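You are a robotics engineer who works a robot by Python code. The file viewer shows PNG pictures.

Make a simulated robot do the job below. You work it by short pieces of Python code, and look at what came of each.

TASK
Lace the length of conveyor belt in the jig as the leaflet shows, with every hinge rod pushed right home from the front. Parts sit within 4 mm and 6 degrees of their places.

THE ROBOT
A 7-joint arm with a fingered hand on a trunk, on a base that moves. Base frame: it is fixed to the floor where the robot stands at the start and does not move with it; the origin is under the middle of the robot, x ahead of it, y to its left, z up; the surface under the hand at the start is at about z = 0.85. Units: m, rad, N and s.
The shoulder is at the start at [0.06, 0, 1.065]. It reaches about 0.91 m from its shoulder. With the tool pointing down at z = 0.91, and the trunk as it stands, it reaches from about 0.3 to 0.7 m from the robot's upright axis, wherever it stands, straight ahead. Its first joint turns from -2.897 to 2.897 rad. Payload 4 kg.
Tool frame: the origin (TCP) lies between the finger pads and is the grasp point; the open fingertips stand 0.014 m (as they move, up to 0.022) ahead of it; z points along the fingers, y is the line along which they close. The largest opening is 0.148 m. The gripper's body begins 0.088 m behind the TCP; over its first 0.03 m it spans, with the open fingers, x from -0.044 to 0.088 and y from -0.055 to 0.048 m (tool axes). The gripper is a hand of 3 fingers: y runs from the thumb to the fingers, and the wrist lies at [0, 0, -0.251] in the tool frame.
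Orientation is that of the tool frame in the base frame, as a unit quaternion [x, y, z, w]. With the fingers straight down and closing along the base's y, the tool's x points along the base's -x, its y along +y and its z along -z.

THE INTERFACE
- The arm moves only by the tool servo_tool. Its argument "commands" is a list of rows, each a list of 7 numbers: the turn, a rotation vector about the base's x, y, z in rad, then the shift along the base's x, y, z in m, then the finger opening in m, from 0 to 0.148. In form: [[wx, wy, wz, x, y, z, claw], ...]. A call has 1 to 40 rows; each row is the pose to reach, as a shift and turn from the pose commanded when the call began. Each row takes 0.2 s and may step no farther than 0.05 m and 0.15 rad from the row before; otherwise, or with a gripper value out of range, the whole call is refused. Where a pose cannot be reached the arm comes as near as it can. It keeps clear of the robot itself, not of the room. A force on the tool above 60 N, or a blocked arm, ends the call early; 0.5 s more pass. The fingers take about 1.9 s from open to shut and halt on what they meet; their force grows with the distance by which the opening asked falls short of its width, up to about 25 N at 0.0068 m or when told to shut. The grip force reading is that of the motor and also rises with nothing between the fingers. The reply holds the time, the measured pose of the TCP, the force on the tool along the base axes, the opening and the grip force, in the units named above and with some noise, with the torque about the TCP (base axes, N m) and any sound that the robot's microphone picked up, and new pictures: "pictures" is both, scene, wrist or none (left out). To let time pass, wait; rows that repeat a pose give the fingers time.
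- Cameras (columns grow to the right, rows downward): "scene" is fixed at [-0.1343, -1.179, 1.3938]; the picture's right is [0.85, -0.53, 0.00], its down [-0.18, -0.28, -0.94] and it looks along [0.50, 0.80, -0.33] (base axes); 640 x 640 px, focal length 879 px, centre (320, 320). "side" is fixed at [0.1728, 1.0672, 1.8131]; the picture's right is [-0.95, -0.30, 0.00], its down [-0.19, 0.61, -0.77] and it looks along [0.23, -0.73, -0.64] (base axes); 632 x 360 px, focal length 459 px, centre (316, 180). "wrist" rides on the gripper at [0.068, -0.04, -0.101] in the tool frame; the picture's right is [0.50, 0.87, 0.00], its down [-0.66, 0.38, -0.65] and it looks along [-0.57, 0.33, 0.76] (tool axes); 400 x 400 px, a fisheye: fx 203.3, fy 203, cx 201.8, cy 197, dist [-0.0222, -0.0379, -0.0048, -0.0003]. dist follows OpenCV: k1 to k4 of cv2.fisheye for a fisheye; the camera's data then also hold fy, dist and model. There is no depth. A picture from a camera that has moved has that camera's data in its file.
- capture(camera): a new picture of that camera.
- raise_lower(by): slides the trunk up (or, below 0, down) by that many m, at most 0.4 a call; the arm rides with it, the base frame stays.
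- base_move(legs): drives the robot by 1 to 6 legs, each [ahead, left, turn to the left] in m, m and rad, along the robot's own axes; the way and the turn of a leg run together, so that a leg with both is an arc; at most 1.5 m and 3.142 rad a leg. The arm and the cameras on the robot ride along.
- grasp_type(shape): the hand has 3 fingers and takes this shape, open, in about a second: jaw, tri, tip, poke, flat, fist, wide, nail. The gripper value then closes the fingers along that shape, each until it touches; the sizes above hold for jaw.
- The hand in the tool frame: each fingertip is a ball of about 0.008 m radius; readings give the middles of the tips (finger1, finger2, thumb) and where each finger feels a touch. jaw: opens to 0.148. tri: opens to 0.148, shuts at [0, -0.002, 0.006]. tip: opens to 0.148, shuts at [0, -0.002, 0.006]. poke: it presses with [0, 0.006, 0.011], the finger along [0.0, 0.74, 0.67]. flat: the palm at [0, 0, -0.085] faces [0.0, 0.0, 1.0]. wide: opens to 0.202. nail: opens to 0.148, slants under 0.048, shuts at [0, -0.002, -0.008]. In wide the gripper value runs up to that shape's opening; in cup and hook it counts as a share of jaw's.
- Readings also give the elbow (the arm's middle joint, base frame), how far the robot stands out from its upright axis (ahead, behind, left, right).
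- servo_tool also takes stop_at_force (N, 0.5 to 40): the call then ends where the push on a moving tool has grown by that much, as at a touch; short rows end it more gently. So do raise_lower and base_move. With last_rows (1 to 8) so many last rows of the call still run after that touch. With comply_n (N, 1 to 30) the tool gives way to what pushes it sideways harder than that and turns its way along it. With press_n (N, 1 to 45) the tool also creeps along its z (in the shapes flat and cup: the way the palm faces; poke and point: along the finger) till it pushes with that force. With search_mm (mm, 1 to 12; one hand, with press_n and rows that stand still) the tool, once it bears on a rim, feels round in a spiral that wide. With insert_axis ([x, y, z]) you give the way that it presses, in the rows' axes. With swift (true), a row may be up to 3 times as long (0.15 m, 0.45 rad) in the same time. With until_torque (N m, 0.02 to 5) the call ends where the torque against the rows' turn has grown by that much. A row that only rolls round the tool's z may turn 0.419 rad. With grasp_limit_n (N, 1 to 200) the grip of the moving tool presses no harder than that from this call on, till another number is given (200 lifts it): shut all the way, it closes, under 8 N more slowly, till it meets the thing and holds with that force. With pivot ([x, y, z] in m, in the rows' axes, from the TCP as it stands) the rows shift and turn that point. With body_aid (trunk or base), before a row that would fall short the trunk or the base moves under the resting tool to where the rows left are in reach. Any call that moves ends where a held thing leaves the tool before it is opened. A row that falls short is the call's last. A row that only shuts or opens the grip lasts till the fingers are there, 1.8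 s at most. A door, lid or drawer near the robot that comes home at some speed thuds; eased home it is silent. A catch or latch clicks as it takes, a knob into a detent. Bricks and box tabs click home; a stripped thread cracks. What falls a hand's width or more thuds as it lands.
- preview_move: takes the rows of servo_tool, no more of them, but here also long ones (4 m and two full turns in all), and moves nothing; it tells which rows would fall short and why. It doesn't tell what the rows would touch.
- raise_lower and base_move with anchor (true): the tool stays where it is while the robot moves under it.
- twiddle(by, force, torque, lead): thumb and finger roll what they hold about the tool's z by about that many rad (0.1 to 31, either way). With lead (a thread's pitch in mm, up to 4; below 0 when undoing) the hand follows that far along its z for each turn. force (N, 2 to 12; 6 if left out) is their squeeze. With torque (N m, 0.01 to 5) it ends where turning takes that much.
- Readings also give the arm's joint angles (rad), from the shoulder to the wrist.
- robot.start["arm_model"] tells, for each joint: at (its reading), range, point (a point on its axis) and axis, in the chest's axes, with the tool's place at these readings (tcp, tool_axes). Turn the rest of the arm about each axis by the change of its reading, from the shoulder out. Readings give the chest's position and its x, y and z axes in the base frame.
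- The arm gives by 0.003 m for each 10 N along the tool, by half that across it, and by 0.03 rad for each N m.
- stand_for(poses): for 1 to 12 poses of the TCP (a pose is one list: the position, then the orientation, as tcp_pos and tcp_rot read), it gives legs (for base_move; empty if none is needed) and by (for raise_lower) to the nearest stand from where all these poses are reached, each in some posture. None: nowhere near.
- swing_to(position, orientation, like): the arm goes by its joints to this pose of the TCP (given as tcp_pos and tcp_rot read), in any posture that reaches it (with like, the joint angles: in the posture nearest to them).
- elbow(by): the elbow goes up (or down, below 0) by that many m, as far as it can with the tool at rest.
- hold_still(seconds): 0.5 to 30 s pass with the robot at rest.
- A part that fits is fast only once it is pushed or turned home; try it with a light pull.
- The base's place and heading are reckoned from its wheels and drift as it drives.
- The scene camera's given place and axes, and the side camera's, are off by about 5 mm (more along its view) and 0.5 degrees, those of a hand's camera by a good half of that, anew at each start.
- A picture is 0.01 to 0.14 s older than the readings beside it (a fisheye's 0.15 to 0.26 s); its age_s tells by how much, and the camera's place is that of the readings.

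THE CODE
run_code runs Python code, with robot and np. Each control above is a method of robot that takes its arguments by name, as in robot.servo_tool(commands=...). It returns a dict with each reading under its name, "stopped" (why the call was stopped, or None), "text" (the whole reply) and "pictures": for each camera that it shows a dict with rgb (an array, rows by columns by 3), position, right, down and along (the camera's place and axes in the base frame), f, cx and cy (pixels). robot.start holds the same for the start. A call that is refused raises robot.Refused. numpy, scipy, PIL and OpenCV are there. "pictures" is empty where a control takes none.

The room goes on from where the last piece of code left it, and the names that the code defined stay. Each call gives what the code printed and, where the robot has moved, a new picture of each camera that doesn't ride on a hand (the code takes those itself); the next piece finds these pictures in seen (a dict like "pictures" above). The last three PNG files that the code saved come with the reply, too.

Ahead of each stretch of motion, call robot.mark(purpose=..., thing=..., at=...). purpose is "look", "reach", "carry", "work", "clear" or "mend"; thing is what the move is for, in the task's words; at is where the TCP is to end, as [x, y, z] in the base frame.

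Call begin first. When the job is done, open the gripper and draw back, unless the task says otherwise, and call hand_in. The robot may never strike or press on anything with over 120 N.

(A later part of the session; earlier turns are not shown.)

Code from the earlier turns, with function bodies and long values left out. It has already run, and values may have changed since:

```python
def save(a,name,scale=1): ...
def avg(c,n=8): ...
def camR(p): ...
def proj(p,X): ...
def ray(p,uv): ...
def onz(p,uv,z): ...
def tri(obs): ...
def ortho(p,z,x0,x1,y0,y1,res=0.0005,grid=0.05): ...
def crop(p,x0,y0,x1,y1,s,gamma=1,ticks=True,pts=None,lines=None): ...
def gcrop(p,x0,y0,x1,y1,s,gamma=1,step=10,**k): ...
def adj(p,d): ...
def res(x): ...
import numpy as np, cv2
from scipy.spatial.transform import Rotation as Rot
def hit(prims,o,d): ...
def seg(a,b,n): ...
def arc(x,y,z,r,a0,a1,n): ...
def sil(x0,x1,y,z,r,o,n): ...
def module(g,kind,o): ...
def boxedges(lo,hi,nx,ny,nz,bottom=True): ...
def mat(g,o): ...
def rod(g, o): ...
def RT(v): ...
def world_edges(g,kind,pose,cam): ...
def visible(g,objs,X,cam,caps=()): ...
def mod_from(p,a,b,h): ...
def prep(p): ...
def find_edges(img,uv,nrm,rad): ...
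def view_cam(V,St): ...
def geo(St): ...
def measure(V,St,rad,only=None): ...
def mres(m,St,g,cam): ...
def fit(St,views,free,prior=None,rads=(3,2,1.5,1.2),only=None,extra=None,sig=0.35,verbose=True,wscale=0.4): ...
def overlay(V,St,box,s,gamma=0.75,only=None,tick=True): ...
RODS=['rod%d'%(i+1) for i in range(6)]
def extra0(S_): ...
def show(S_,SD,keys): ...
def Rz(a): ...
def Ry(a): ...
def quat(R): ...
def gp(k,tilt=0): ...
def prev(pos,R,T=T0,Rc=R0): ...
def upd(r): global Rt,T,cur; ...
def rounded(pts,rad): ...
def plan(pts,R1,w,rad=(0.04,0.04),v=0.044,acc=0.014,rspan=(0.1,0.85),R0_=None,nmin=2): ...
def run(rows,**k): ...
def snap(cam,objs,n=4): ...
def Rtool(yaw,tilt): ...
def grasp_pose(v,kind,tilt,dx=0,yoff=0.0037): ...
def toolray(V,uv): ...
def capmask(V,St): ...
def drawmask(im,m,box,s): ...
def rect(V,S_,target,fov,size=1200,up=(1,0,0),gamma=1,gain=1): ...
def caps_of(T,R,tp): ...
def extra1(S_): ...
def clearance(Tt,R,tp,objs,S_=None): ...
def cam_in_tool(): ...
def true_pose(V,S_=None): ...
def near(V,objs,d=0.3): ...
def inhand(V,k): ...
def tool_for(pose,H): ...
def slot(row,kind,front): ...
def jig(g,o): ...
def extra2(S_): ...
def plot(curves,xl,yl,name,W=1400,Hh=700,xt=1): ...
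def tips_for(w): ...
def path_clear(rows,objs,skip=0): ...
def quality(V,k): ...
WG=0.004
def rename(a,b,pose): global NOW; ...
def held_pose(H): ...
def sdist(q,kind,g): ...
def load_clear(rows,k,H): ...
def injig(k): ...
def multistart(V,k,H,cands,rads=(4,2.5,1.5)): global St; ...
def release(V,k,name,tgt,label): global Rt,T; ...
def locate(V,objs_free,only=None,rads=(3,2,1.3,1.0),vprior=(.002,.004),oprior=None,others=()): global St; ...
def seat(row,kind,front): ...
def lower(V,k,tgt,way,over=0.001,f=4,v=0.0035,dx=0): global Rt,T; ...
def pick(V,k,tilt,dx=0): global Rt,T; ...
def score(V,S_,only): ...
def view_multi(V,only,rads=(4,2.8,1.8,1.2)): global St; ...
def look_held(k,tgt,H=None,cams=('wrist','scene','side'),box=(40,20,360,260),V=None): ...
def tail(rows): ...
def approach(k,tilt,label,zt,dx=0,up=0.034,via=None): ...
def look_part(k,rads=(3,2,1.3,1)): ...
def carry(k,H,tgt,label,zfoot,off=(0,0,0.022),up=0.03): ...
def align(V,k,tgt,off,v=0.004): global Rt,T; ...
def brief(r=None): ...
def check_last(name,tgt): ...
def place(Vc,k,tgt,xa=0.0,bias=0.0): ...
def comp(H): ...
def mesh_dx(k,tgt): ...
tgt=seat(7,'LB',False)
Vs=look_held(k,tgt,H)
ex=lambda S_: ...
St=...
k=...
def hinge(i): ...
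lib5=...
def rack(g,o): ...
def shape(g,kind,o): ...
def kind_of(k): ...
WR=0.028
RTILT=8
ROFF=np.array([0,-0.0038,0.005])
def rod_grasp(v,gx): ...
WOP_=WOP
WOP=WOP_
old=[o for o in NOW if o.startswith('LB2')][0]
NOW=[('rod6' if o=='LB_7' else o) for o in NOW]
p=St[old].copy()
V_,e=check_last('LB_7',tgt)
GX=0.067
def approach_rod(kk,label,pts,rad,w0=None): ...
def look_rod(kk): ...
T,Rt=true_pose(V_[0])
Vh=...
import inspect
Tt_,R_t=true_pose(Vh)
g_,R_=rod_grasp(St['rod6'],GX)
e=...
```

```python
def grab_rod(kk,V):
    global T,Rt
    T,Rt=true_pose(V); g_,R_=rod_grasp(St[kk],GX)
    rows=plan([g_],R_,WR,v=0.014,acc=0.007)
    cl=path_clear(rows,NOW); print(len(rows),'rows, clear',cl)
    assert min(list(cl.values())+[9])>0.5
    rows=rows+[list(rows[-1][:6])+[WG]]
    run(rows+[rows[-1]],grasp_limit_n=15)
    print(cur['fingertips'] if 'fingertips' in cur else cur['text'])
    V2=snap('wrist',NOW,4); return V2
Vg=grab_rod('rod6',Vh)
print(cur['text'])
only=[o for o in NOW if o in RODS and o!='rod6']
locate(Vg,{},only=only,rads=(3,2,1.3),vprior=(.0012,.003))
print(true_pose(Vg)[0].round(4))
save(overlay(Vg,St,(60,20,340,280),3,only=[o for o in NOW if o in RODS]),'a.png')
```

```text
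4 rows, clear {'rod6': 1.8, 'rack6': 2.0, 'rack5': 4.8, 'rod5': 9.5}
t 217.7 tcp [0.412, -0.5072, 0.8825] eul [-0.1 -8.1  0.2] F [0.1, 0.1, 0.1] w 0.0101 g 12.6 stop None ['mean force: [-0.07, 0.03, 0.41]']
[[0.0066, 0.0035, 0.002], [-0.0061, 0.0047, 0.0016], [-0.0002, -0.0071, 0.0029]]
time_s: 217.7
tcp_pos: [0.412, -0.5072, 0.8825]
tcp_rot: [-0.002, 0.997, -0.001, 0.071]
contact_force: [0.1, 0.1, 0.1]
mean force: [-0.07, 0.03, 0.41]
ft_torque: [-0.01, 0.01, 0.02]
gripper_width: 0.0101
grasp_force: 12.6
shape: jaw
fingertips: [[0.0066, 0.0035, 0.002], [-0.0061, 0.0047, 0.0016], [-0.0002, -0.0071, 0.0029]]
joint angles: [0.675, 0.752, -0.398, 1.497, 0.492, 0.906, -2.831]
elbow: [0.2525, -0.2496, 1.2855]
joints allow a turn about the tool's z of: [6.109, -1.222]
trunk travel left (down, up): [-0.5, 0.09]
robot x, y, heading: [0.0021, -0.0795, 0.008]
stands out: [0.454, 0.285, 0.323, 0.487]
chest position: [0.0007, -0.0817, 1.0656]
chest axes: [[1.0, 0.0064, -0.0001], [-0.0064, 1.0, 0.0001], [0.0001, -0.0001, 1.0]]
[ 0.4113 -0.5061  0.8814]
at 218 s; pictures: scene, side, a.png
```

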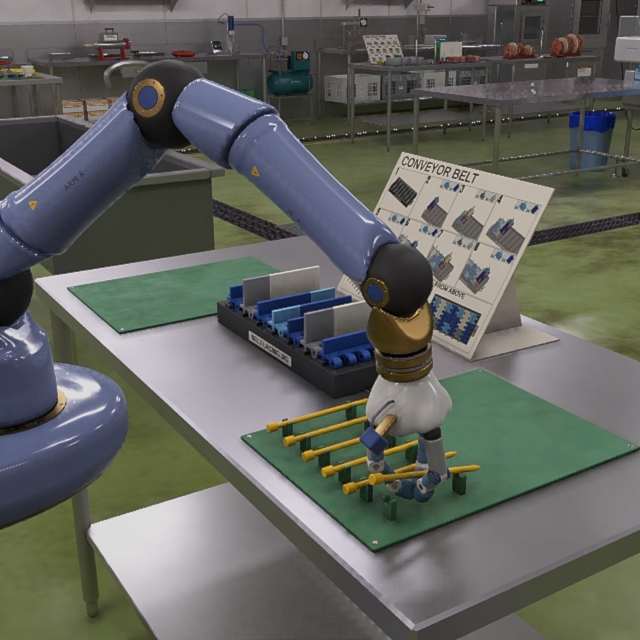

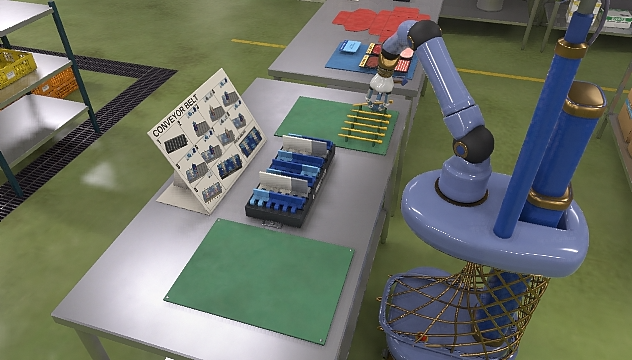

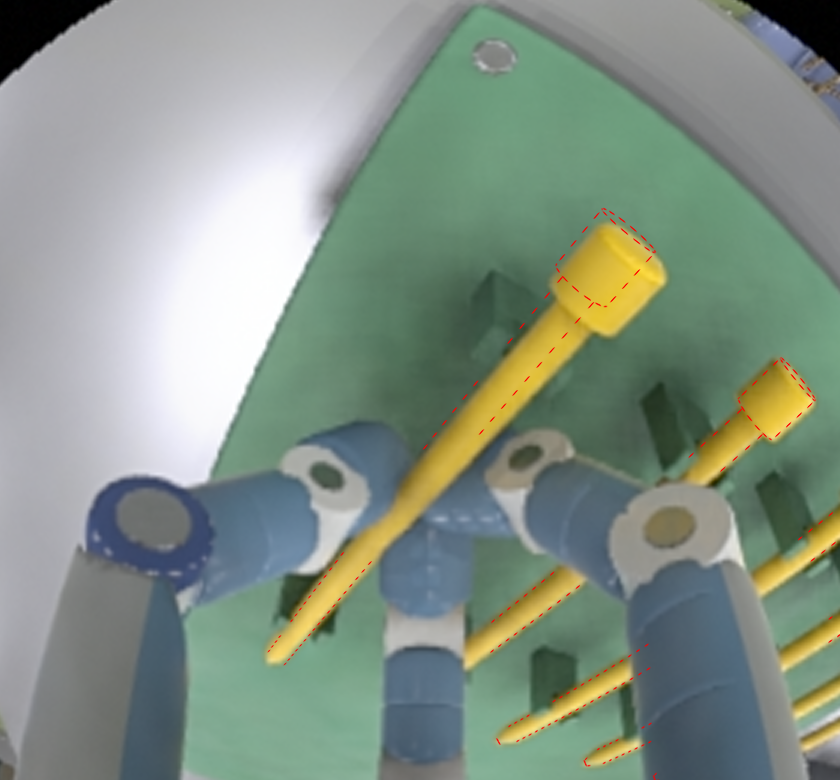

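```python
rack6pose=St['rod6'].copy()
Vs1=snap('scene',NOW,6); Vd1=snap('side',NOW,6)
best=[]
for dz,pit in [(0.0,0.0),(0.008,0.06),(0.014,0.10),(0.02,0.14),(0.01,0.03)]:
    S_=dict(St); S_['rod6']=rack6pose+[0,0,dz,0,pit,0]
    S_,_=fit(S_,[Vg,Vs1],{'rod6':[0,1,2,4,5]},{'rod6':(S_['rod6'].copy(),[.01]*3+[.1]*3)},rads=(6,4,2.5,1.5),only=['rod6'],verbose=False)
    best.append((score(Vg,S_,['rod6'])+score(Vs1,S_,['rod6']),S_['rod6'])); print(round(best[-1][0]),S_['rod6'].round(4))
best.sort(key=lambda b:-b[0]); St['rod6']=best[0][1]
H=inhand(Vg,'rod6'); print(H[0].round(4)); print(H[1].round(3))
ax=H[1][:,0]; s=-H[0][0]/ax[0]; print('rod axis at tool x=0:',(H[0]+s*ax).round(4),s)
save(overlay(Vg,St,(60,20,340,280),3,only=[o for o in NOW if o in RODS]),'a.png')
save(overlay(Vs1,St,(350,420,500,530),6,only=['rod6']),'b.png')
save(crop(seen['scene'],350,420,500,530,6),'c.png')
```

```text
44 [ 0.3444 -0.5075  0.8759  0.     -0.0379 -0.0339]
76 [ 0.343  -0.5134  0.8921  0.      0.1012  0.0168]
78 [ 0.3428 -0.5139  0.8932  0.      0.106   0.019 ]
42 [ 0.3416 -0.5143  0.9027  0.      0.1792  0.0204]
75 [ 0.3428 -0.5135  0.8924  0.      0.0494 -0.0071]
[ 0.0662 -0.0077 -0.0214]
[[-0.969  0.016 -0.247]
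 [ 0.016  1.     0.001]
 [ 0.247 -0.003 -0.969]]
rod axis at tool x=0: [ 0.     -0.0066 -0.0046] 0.06827511447752356
at 218 s; pictures: a.png, b.png, c.png
```

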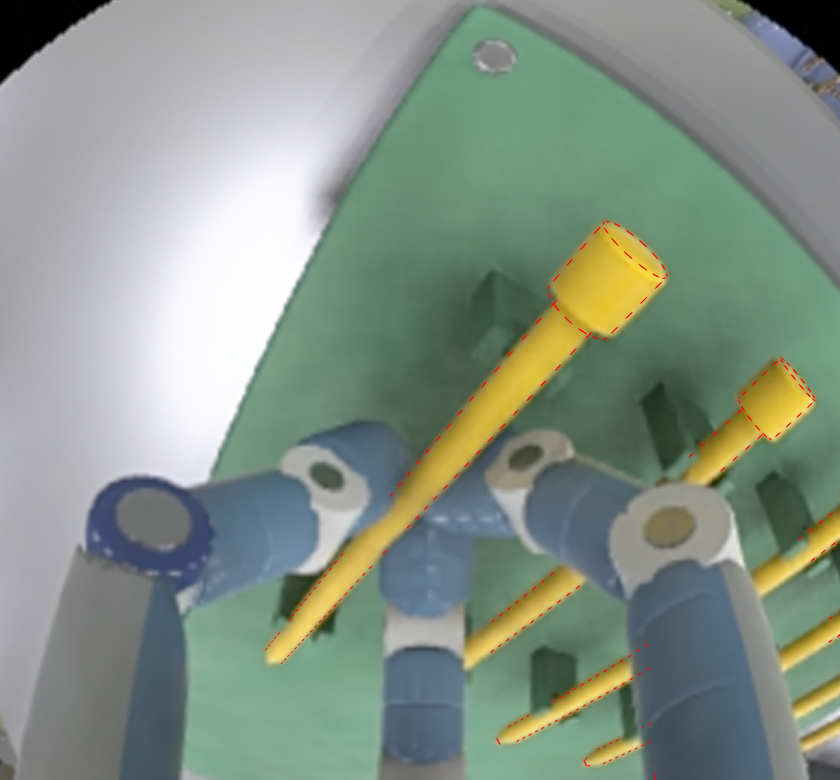

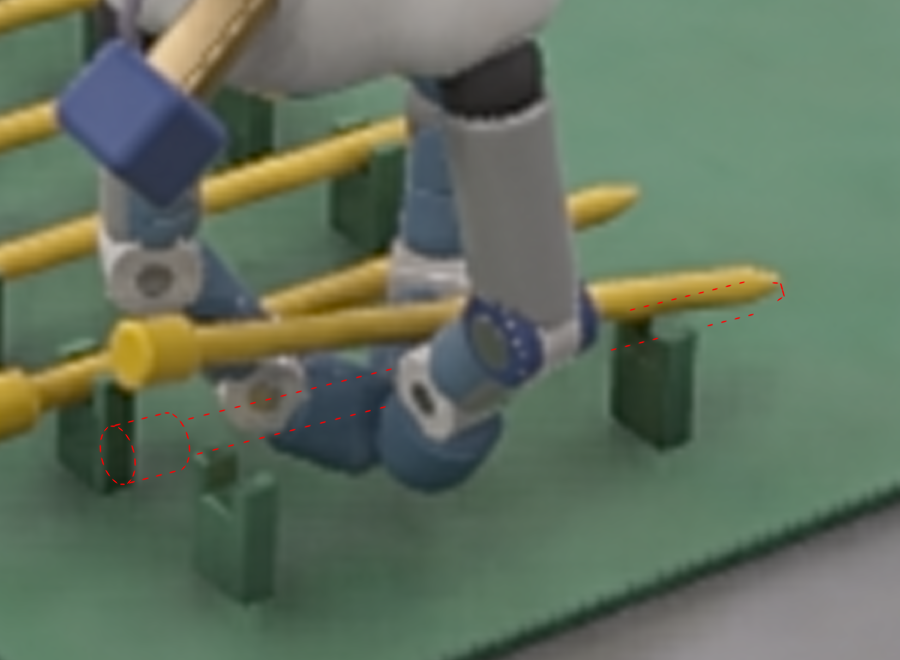

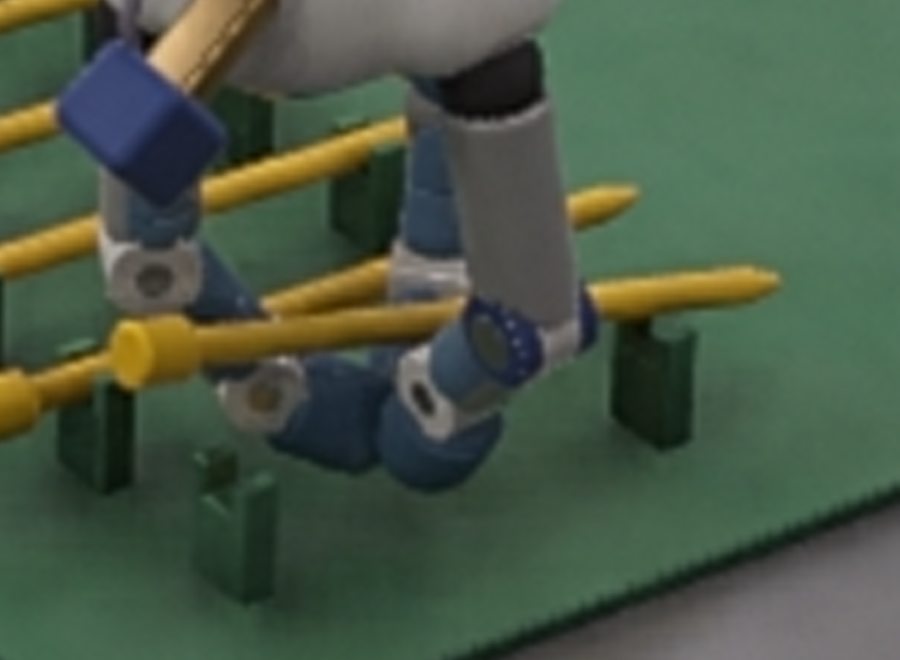

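```python
cw=view_cam(Vg,St); cs=view_cam(Vs1,St); cd=view_cam(Vd1,St)
print(St[Vg['id']].round(4), cw['position'].round(4))
tipw=(60+272/3,20+660/3); tips=(350+778/6,420+282/6)
headw=(60+610/3,20+280/3); heads=(350+153/6,420+350/6)
for a,b in[(tipw,tips),(headw,heads)]:
    a=np.array(a)-0.5;b=np.array(b)-0.5
    print(tri([(cw,a),(cs,b)]))
for nm,p in[('rack pose',rack6pose),('fit',St['rod6'])]:
    Ro,t=RT(p); X=np.array([t+Ro@[0.006,0,0],t+Ro@[0.162,0,0]])
    print(nm,((proj(cs,X)-[350,420])*6).round(0),((proj(cw,X)-[60,20])*3).round(0))
save(crop(Vs1['p'] if 'p' in Vs1 else seen['scene'],350,420,500,530,6),'c.png')
print(Vs1.keys())
save(crop(seen['side'],330,80,420,150,10),'d.png')
V3=snap('wrist',NOW,4)
save(overlay(V3,St,(60,20,340,280),3,only=[o for o in NOW if o in RODS]),'a.png')
```

```text
[-0.0004  0.0009 -0.0005  0.0033 -0.0013  0.0021] [ 0.3315 -0.5452  0.9661]
(array([ 0.5029, -0.5097,  0.876 ]), [array([-0.1,  1.9]), array([-0.3,  1.6])])
(array([ 0.3416, -0.5257,  0.9213]), [array([ 1.7, -0.3]), array([0.4, 0.1])])
rack pose [[133. 515.]
 [783. 284.]] [[605. 256.]
 [268. 668.]]
fit [[144. 448.]
 [781. 290.]] [[607. 279.]
 [266. 664.]]
dict_keys(['id', 'cam', 'p', 'img', 'tcp', 'Rt', 'objs', 'caps', 'tips', 't'])
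at 218 s; pictures: c.png, d.png, a.png
```

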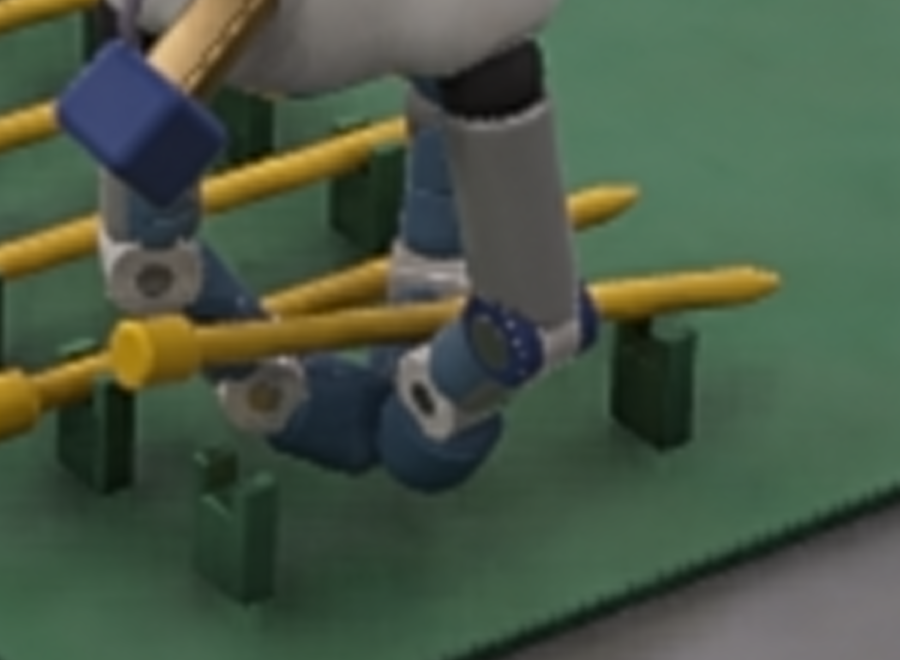

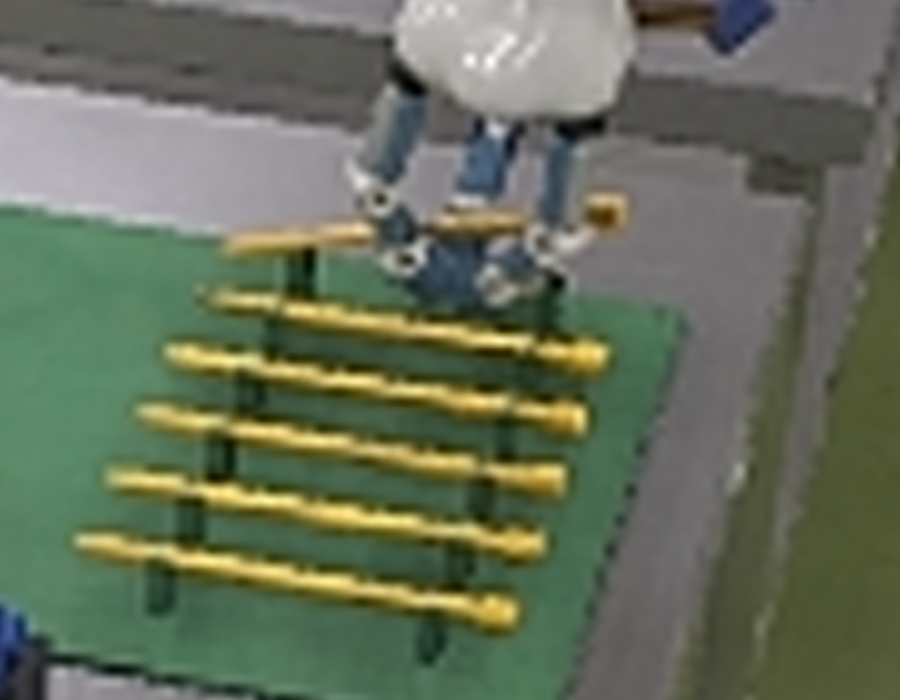

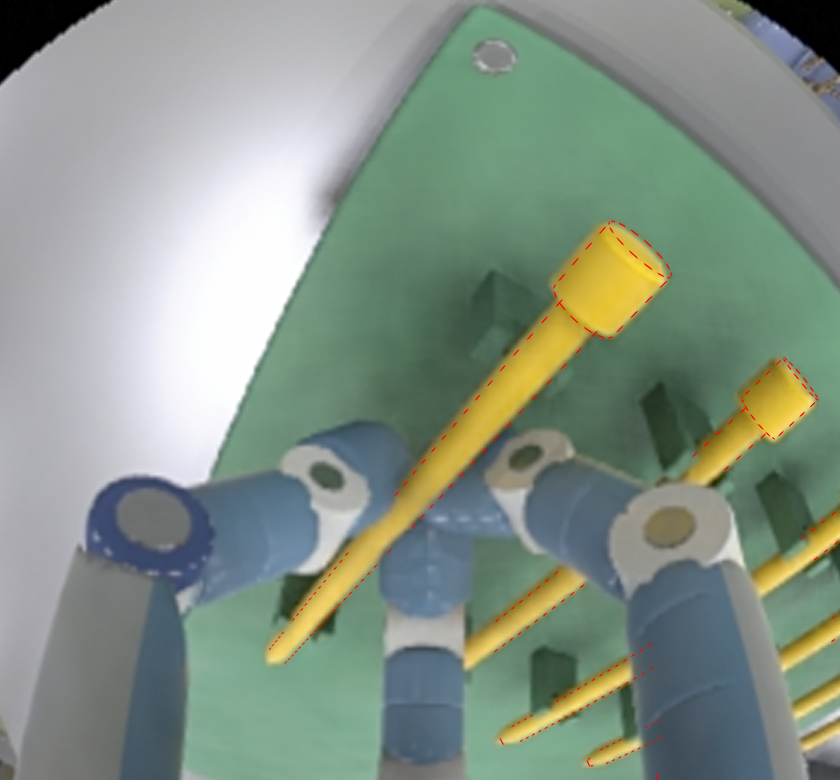

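```python
r_=robot.capture(camera='scene'); print(r_['text'][:300]); print({k:v for k,v in r_['pictures']['scene'].items() if k!='rgb'})
r_=robot.capture(camera='wrist'); print({k:v for k,v in r_['pictures']['wrist'].items() if k!='rgb'})
tipd=(330+226/10,80+247/10); headd=(330+607/10,80+213/10)
P=[]
for a,b in[(tipd,tips),(headd,heads)]:
    a=np.array(a)-0.5;b=np.array(b)-0.5
    P.append(tri([(cd,a),(cs,b)])); print(P[-1])
for k_ in ['rod5','rod4']:
    Ro,t=RT(St[k_]); X=np.array([t+Ro@[0.006,0,0],t+Ro@[0.162,0,0]]); print(k_,((proj(cd,X)+0.5-[330,80])*10).round(0),((proj(cs,X)+0.5-[350,420])*6).round(0))
print(cur['text'])
```

```text
taken
{'position': array([-0.1343, -1.179 ,  1.3938]), 'right': array([ 0.8507, -0.5256,  0.    ]), 'down': array([-0.176 , -0.2848, -0.9423]), 'along': array([ 0.4953,  0.8016, -0.3348]), 'f': 879.2, 'cx': 320.0, 'cy': 320.0, 'age_s': 0.075}
{'position': array([ 0.3297, -0.546 ,  0.9725]), 'right': array([-0.4959,  0.8653, -0.0731]), 'down': array([0.557 , 0.3815, 0.7377]), 'along': array([ 0.6662,  0.3251, -0.6711]), 'f': 203.3, 'cx': 201.8, 'cy': 197.0, 'fy': 203.0, 'dist': array([-0.0222, -0.0379, -0.0048, -0.0003]), 'model': 'fisheye', 'age_s': 0.212}
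(array([ 0.5055, -0.5071,  0.876 ]), [array([-0., -0.]), array([-0.1,  0. ])])
(array([ 0.3545, -0.5113,  0.9123]), [array([0.6, 0.5]), array([ 2.3, -1.7])])
rod5 [[595. 362.]
 [201. 300.]] [[ -3. 409.]
 [636. 193.]]
rod4 [[573. 422.]
 [172. 358.]] [[-132.  307.]
 [ 495.  106.]]
time_s: 217.7
tcp_pos: [0.412, -0.5072, 0.8825]
tcp_rot: [-0.002, 0.997, -0.001, 0.071]
contact_force: [0.1, 0.1, 0.1]
mean force: [-0.07, 0.03, 0.41]
ft_torque: [-0.01, 0.01, 0.02]
gripper_width: 0.0101
grasp_force: 12.6
shape: jaw
fingertips: [[0.0066, 0.0035, 0.002], [-0.0061, 0.0047, 0.0016], [-0.0002, -0.0071, 0.0029]]
joint angles: [0.675, 0.752, -0.398, 1.497, 0.492, 0.906, -2.831]
elbow: [0.2525, -0.2496, 1.2855]
joints allow a turn about the tool's z of: [6.109, -1.222]
trunk travel left (down, up): [-0.5, 0.09]
robot x, y, heading: [0.0021, -0.0795, 0.008]
stands out: [0.454, 0.285, 0.323, 0.487]
chest position: [0.0007, -0.0817, 1.0656]
chest axes: [[1.0, 0.0064, -0.0001], [-0.0064, 1.0, 0.0001], [0.0001, -0.0001, 1.0]]
at 218 s; pictures: none, as the robot has not moved
```

```python
robot.mark(purpose='mend',thing='hinge rod',at=[0.412,-0.507,0.8825])
r_=robot.hold_still(seconds=0.5); upd(r_); print(r_['text'])
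V4=snap('wrist',NOW,4); Vs4=snap('scene',NOW,6); Vd4=snap('side',NOW,6)
save(overlay(V4,St,(60,0,340,280),3,only=[o for o in NOW if o in RODS]),'a.png')
save(crop(Vs4['p'],350,420,500,530,6),'c.png')
save(crop(Vd4['p'],330,80,420,150,10),'d.png')
```

```text
time_s: 218.3
tcp_pos: [0.412, -0.5072, 0.8825]
tcp_rot: [-0.001, 0.997, -0.001, 0.071]
contact_force: [0.3, 0.3, -0.2]
mean force: [-0.12, 0.35, 0.62]
ft_torque: [0.0, 0.0, 0.0]
gripper_width: 0.0081
grasp_force: 9.2
shape: jaw
fingertips: [[0.0066, 0.0033, 0.0025], [-0.0063, 0.0033, 0.0027], [0.0004, -0.0073, 0.0037]]
joint angles: [0.675, 0.752, -0.398, 1.497, 0.492, 0.906, -2.831]
elbow: [0.2525, -0.2496, 1.2855]
trunk travel left (down, up): [-0.5, 0.09]
robot x, y, heading: [0.0021, -0.0795, 0.008]
stands out: [0.454, 0.285, 0.323, 0.487]
chest position: [0.0007, -0.0817, 1.0656]
chest axes: [[1.0, 0.0064, -0.0001], [-0.0064, 1.0, 0.0001], [0.0001, -0.0001, 1.0]]
at 218 s; pictures: scene, side, a.png, c.png, d.png
```

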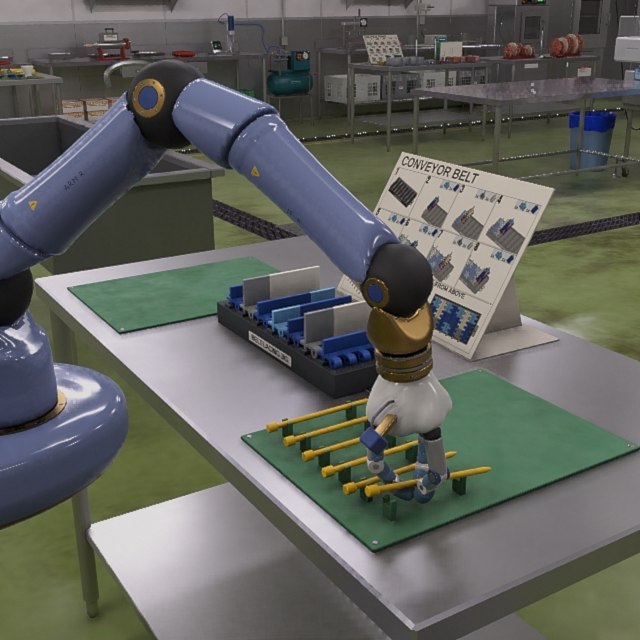

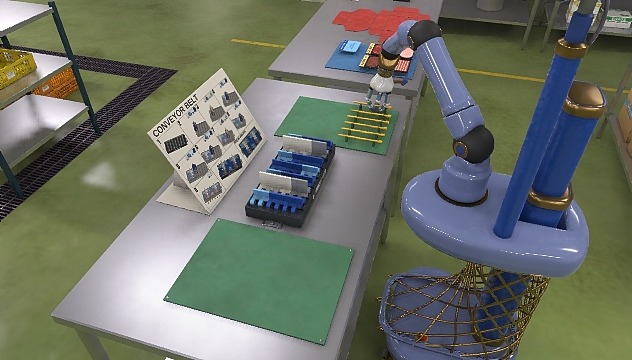

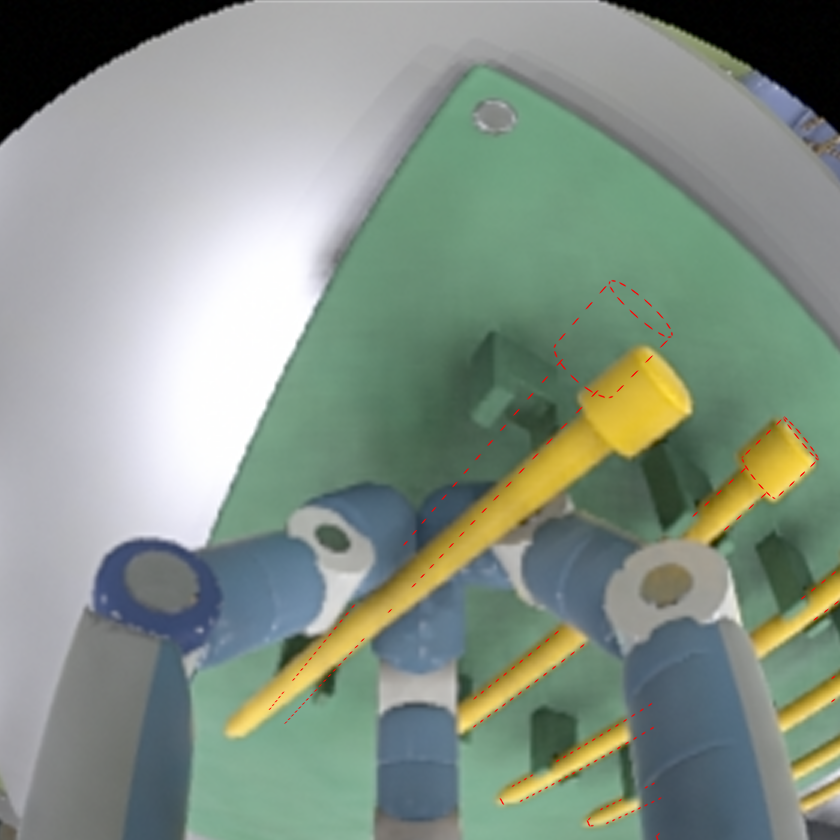

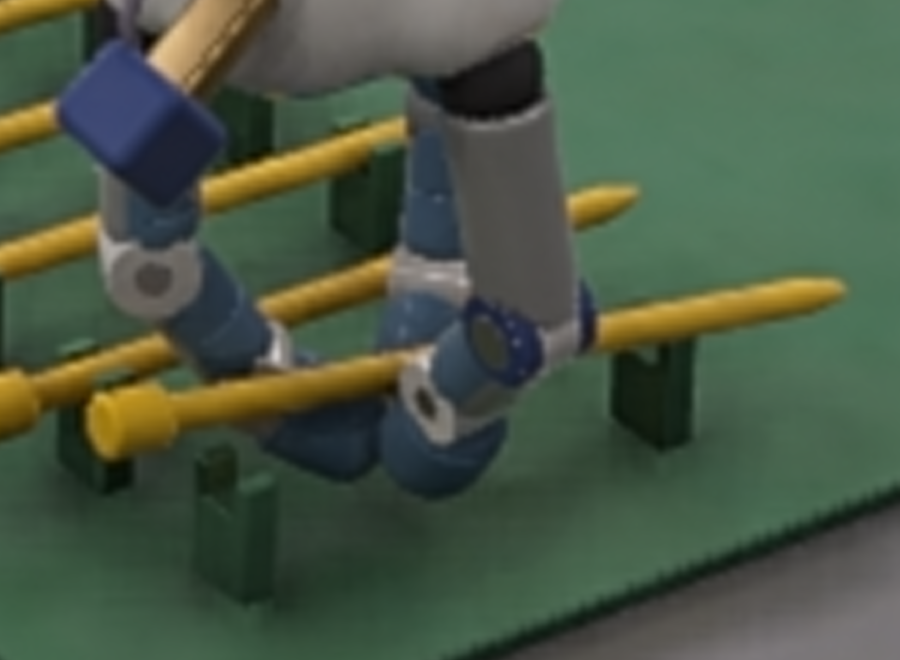

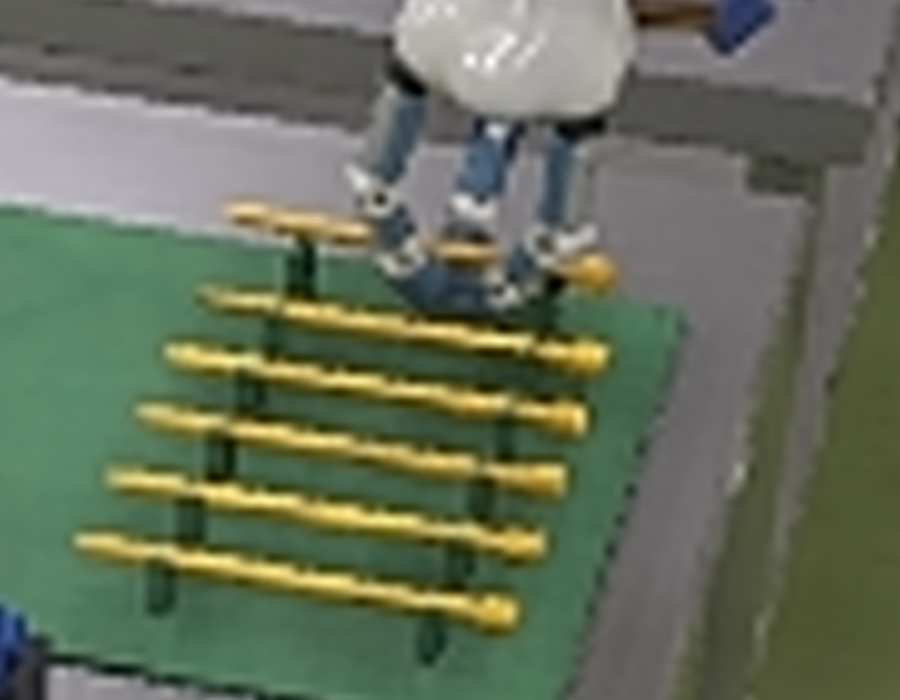

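```python
only=[o for o in NOW if o in RODS and o!='rod6']
locate(V4,{},only=only,rads=(3,2,1.3),vprior=(.0012,.003))
cw=view_cam(V4,St); cs=view_cam(Vs4,St); cd=view_cam(Vd4,St)
tipw=(60+232/3,732/3); tips=(350+844/6,420+289/6); tipd=(330+226/10,80+213/10)
headw=(60+637/3,402/3); heads=(350+133/6,420+422/6); headd=(330+598/10,80+274/10)
P=[]
for a,b,c in[(tipw,tips,tipd),(headw,heads,headd)]:
    a,b,c=[np.array(x)-0.5 for x in(a,b,c)]
    P.append(tri([(cw,a),(cs,b),(cd,c)])); print(P[-1])
d=P[0][0]-P[1][0]; print(np.linalg.norm(d)); d/=np.linalg.norm(d)
St['rod6']=np.r_[P[1][0]-0.006*d,0,-np.arcsin(d[2]),np.arctan2(d[1],d[0])]
St,_=fit(St,[V4,Vs4],{'rod6':[0,1,2,4,5]},{'rod6':(St['rod6'].copy(),[.003]*3+[.03]*3)},rads=(3,2,1.3),only=['rod6'],verbose=False)
print(St['rod6'].round(4),quality(V4,'rod6'),quality(Vs4,'rod6'))
H=inhand(V4,'rod6'); ax=H[1][:,0]; s=-H[0][0]/ax[0]; print('rod axis at tool x=0:',(H[0]+s*ax).round(4),s,ax.round(3))
Ro,t=RT(St['rod6'])
for s_ in(0.0,0.031,0.067,0.130,0.162): print(s_,(t+Ro@[s_,0,0]).round(4))
print(St['rack6'], rack6pose)
print(shape(geo(St),'rack',np.array([0,0,1.]))[0])
Tt_,R_t=true_pose(V4); print(Tt_.round(4))
tp=np.array(cur['fingertips'])@R_t.T+Tt_; print(tp.round(4))
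save(overlay(V4,St,(60,60,340,280),3.5,only=['rod6','rod5','rack6','rack5']),'a.png')
save(overlay(Vs4,St,(350,440,500,530),7,only=['rod6','rack6']),'b.png')
save(crop(Vs4['p'],370,440,470,530,10,pts=tp),'c.png')
```

```text
(array([ 0.509 , -0.5217,  0.8811]), [array([-1.2,  0.6]), array([-0.1, -0.5]), array([0.1, 0.4])])
(array([ 0.3548, -0.5031,  0.8912]), [array([0.1, 2.4]), array([ 1.2, -0.1]), array([0.4, 0.2])])
0.15558405451795276
[ 0.3476 -0.5033  0.8924  0.      0.0716 -0.1085] (100, 0.28, 0.73) (85, 0.52, 0.6)
rod axis at tool x=0: [-0.     -0.0041 -0.0065] 0.06326844218062119 [-0.971 -0.111  0.212]
0.0 [ 0.3476 -0.5033  0.8924]
0.031 [ 0.3784 -0.5067  0.8902]
0.067 [ 0.414  -0.5106  0.8876]
0.13 [ 0.4765 -0.5174  0.8831]
0.162 [ 0.5082 -0.5208  0.8808]
[ 0.3437 -0.5093  0.8762  0.      0.     -0.0004] [ 0.3436 -0.5096  0.8762  0.      0.     -0.0002]
[('b', (0.028, -0.0085, -0.023), (0.034, 0.0085, -0.0034)), ('b', (0.028, 0.0045, -0.004), (0.034, 0.0085, 0.003)), ('b', (0.028, -0.0085, -0.004), (0.034, -0.0045, 0.003)), ('b', (0.1275, -0.0085, -0.023), (0.1335, 0.0085, -0.0034)), ('b', (0.1275, 0.0045, -0.004), (0.1335, 0.0085, 0.003)), ('b', (0.1275, -0.0085, -0.004), (0.1335, -0.0045, 0.003))]
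[ 0.4113 -0.5061  0.8814]
[[ 0.4051 -0.5028  0.878 ]
 [ 0.4179 -0.5027  0.8796]
 [ 0.4114 -0.5134  0.8777]]
Traceback (most recent call last):
  File "code79", line 23, in <module>
    save(crop(Vs4['p'],370,440,470,530,10,pts=tp),'c.png')
         ~~~~^^^^^^^^^^^^^^^^^^^^^^^^^^^^^^^^^^^^
  File "code3", line 62, in crop
    for q in np.asarray(pts).reshape(-1,2):
             ~~~~~~~~~~~~~~~~~~~~~~~^^^^^^
ValueError: cannot reshape array of size 9 into shape (2)
at 218 s; pictures: a.png, b.png
```

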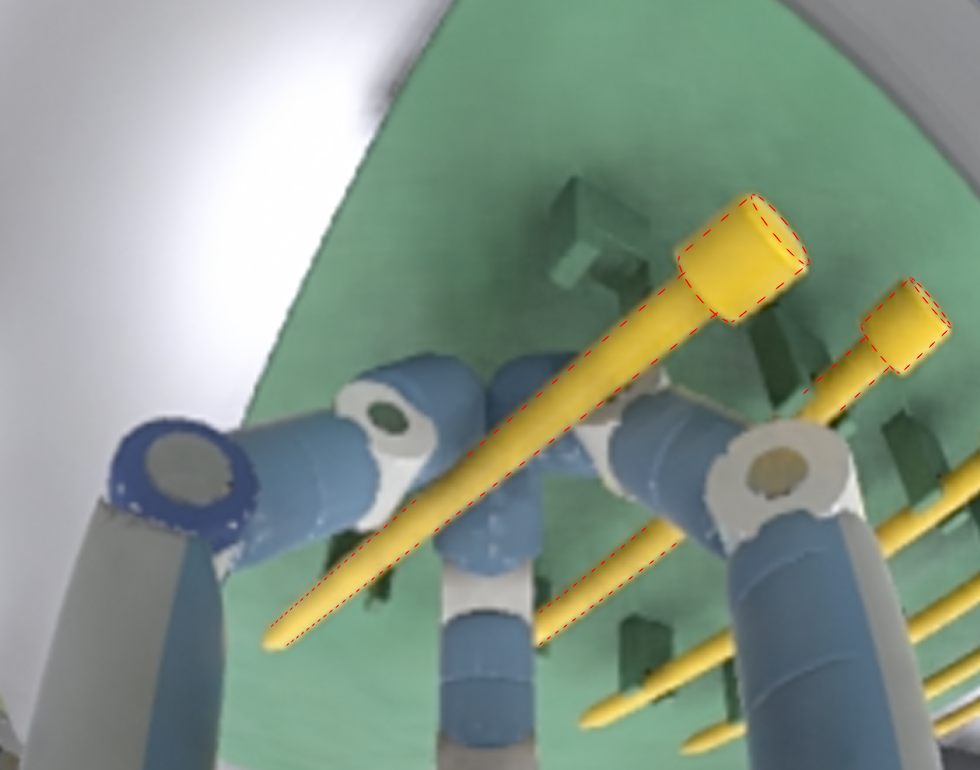

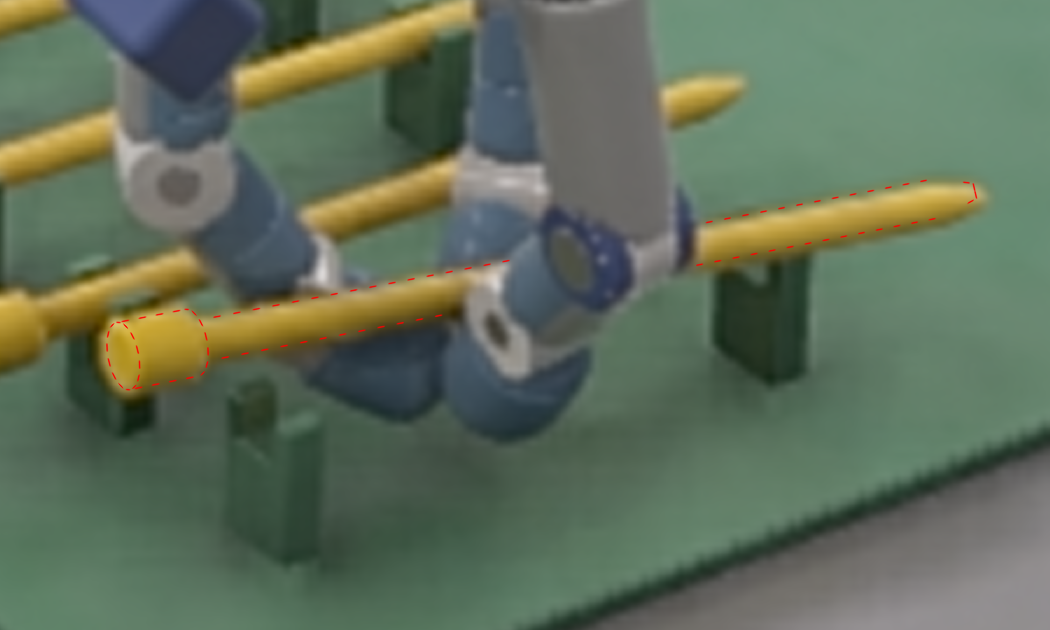

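```python
T,Rt=true_pose(V4)
R1=Rtool(0.02,0); piv=np.array([0,-0.003,-0.003])
P1=T+Rt@piv-R1@piv+[0,0.0005,0]
rows=tail(plan([P1],R1,WG,v=0.01,acc=0.005,nmin=5,rspan=(0,1)))
for r_ in rows: print(np.round(r_,4))
print(robot.preview_move(commands=[[float(x) for x in r] for r in rows])['text'])
print(path_clear(rows,[o for o in NOW if o!='rod6']))
```

```text
[-0.0001  0.0038  0.0005 -0.      0.     -0.      0.004 ]
[-0.0006  0.0412  0.005  -0.0002  0.0002 -0.      0.004 ]
[-0.0015  0.1078  0.0131 -0.0003  0.0003 -0.      0.004 ]
[-0.002   0.1401  0.017  -0.0004  0.0005 -0.      0.004 ]
[-0.002   0.1424  0.0173 -0.0005  0.0005 -0.      0.004 ]
[-0.002   0.1428  0.0173 -0.0005  0.0005 -0.      0.004 ]
[-0.002   0.1428  0.0173 -0.0005  0.0005 -0.      0.004 ]
every row is in reach
fingertips at the last pose, as now bent (base frame): [[0.403, -0.502, 0.878], [0.416, -0.501, 0.878], [0.41, -0.514, 0.877]]
{'rod5': 13.7, 'rack5': 9.8, 'rack6': 2.7}
at 218 s; pictures: scene, side
```

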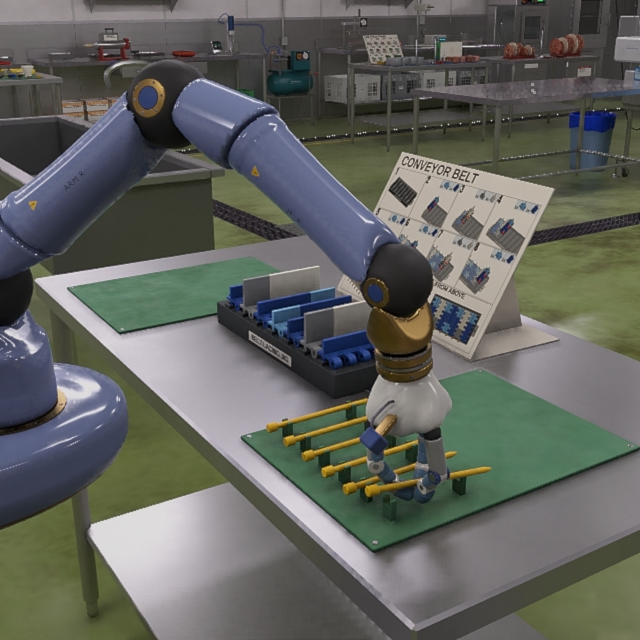

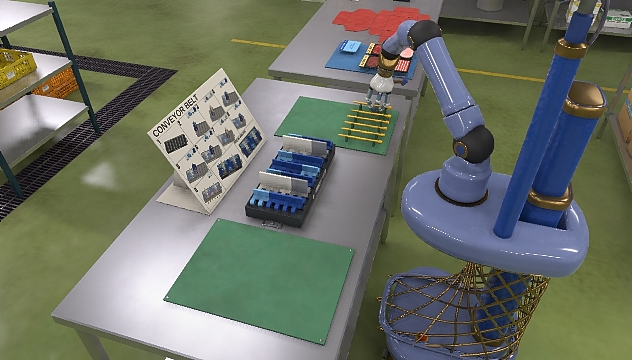

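```python
def ease(P1,R1,w,n,w0=None):
    rv=Rot.from_matrix(R1@Rt.T).as_rotvec(); out=[]
    for i_ in range(1,n+1):
        u=i_/n; u=u*u*(3-2*u)
        out.append(list(rv*u)+list((P1-T)*u)+[w if w0 is None else w0+(w-w0)*i_/n])
    return out
def rodfit(kk,only,guess=None,rads=(4,2.5,1.5,1.2),show=True):
    global St
    V=snap('wrist',NOW,4); Vs_=snap('scene',NOW,6)
    locate(V,{},only=only,rads=(3,2,1.3),vprior=(.0012,.003))
    res=[]
    for g0 in (guess or [St[kk]]):
        S_=dict(St); S_[kk]=np.array(g0,float)
        try: S_,_=fit(S_,[V,Vs_],{kk:[0,1,2,4,5]},{kk:(S_[kk].copy(),[.006]*3+[.06]*3)},rads=rads,only=[kk],verbose=False)
        except Exception as e: continue
        res.append((score(V,S_,[kk])+score(Vs_,S_,[kk]),S_[kk]))
    res.sort(key=lambda b:-b[0]); St[kk]=res[0][1]
    print([round(b[0]) for b in res],St[kk].round(4),quality(V,kk),quality(Vs_,kk))
    H=inhand(V,kk); ax=H[1][:,0]; s=-H[0][0]/ax[0]; print('rod axis at tool x=0:',((H[0]+s*ax)*1000).round(1),'s',round(s*1000,1),'dir',ax.round(3),'tips',cur.get('fingertips'))
    Ro,t=RT(St[kk]); print([(t+Ro@[s_,0,0]).round(4).tolist() for s_ in(0.031,0.130,0.162)])
    if show:
        save(overlay(V,St,(60,20,340,280),3,only=[kk]+only),'a.png')
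        c=proj(view_cam(Vs_,St),np.array([t+Ro@[0.08,0,0]]))[0].astype(int)
        save(overlay(Vs_,St,(c[0]-80,c[1]-55,c[0]+80,c[1]+45),6,only=[kk]),'b.png')
    return V,Vs_,H
rows=ease(P1,R1,WG,6); rows+= [rows[-1]]*2
run(rows)
gs=[St['rod6']]+[St['rod6']+[0,-0.064*a,0.064*b,0,b,a] for a in(-0.05,0.05,0.11) for b in(0,0.09)]
V5,Vs5,H=rodfit('rod6',only,gs)
```

```text
t 220.4 tcp [0.4089, -0.5064, 0.8801] eul [-0.2  0.1  1.1] F [-0.2, -0.7, -0.1] w 0.0045 g 2.1 stop None ['mean force: [0.26, -0.15, 0.03]']
[95, 94, 92, 61, 43, 43, 35] [ 0.3465 -0.5059  0.8905  0.      0.0667 -0.0372] (104, 0.41, 0.68) (85, 0.41, 0.65)
rod axis at tool x=0: [ 0.  -3.6 -6.1] s 63.7 dir [-0.997 -0.056  0.062] tips [[0.0069, 0.0038, 0.0059], [-0.0062, 0.0037, 0.0048], [0.0008, -0.0077, 0.005]]
[[0.3774, -0.5071, 0.8885], [0.4761, -0.5108, 0.8819], [0.508, -0.5119, 0.8797]]
at 220 s; pictures: scene, side, a.png, b.png
```

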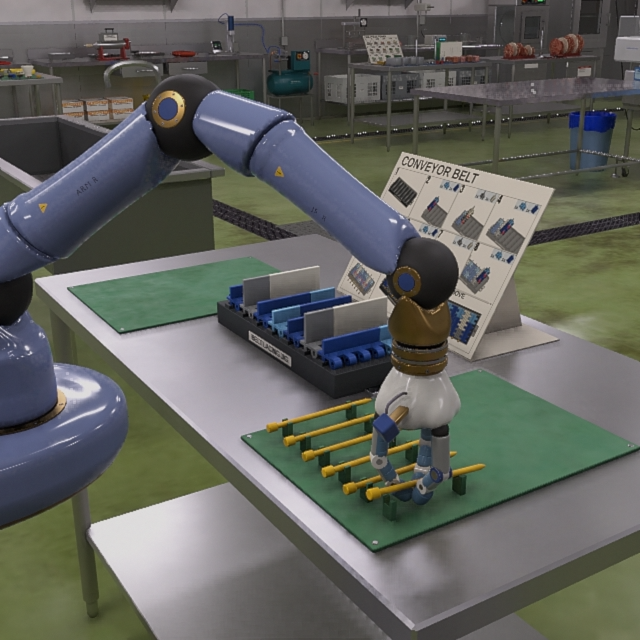

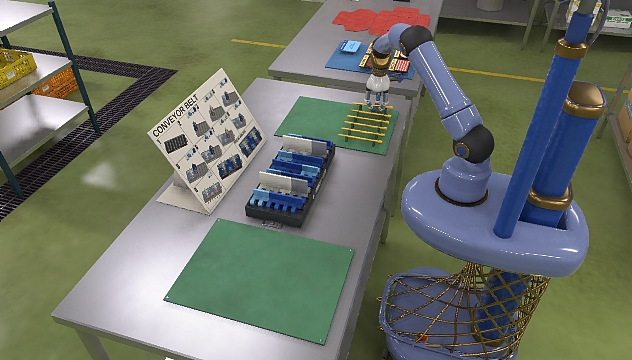

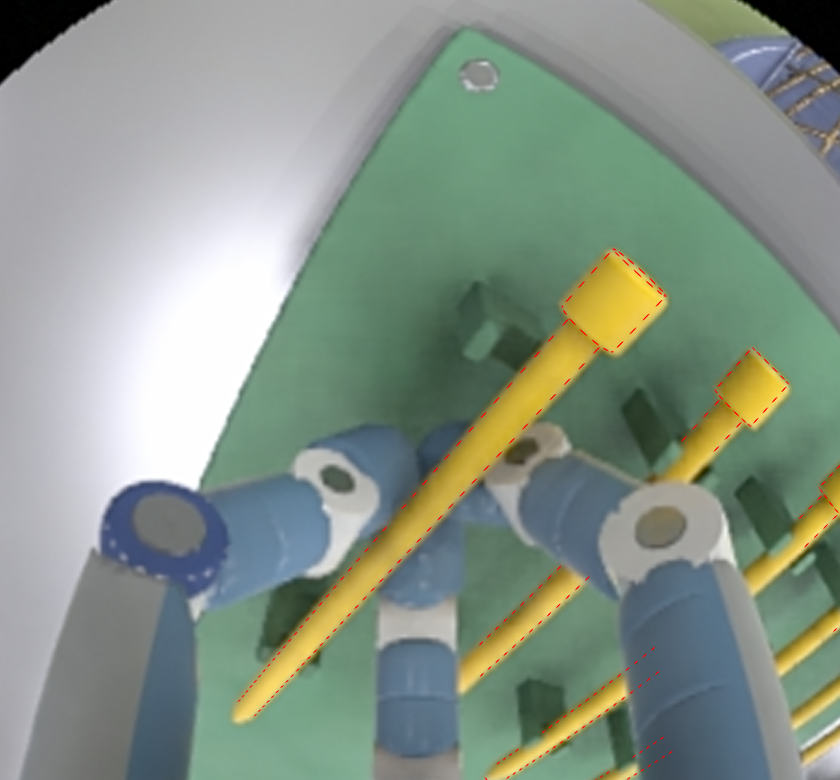

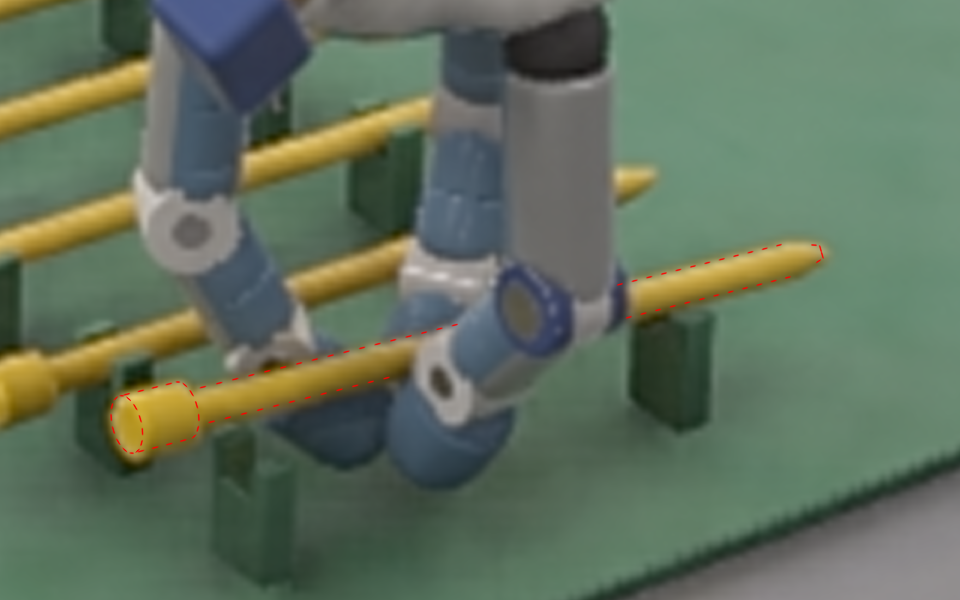

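```python
rows=[[0,0,0,0,0,0,w_] for w_ in(0.008,0.0115,0.015,0.0185,0.022,0.028,0.028,0.028)]
run(rows)
gs=[rack6pose+[0.003,0,0,0,0,0],rack6pose,St['rod6']]
V6,Vs6,H=rodfit('rod6',only,gs)
```

```text
t 222.9 tcp [0.4089, -0.5064, 0.8802] eul [-0.2  0.1  1.1] F [0.8, -1.0, 1.1] w 0.0285 g 0.2 stop None ['mean force: [0.11, -0.07, -0.18]']
[97, 78, 43] [ 0.3484 -0.5099  0.876   0.     -0.0014  0.0028] (103, 0.34, 0.71) (76, 0.38, 0.8)
rod axis at tool x=0: [ 0.  -5.1  4.5] s 61.5 dir [-1.    -0.016 -0.007] tips [[0.0191, 0.0104, 0.0054], [-0.0189, 0.0113, 0.0058], [0.0003, -0.0222, 0.006]]
[[0.3794, -0.5098, 0.876], [0.4784, -0.5095, 0.8761], [0.5104, -0.5095, 0.8762]]
at 223 s; pictures: scene, side, a.png, b.png
```

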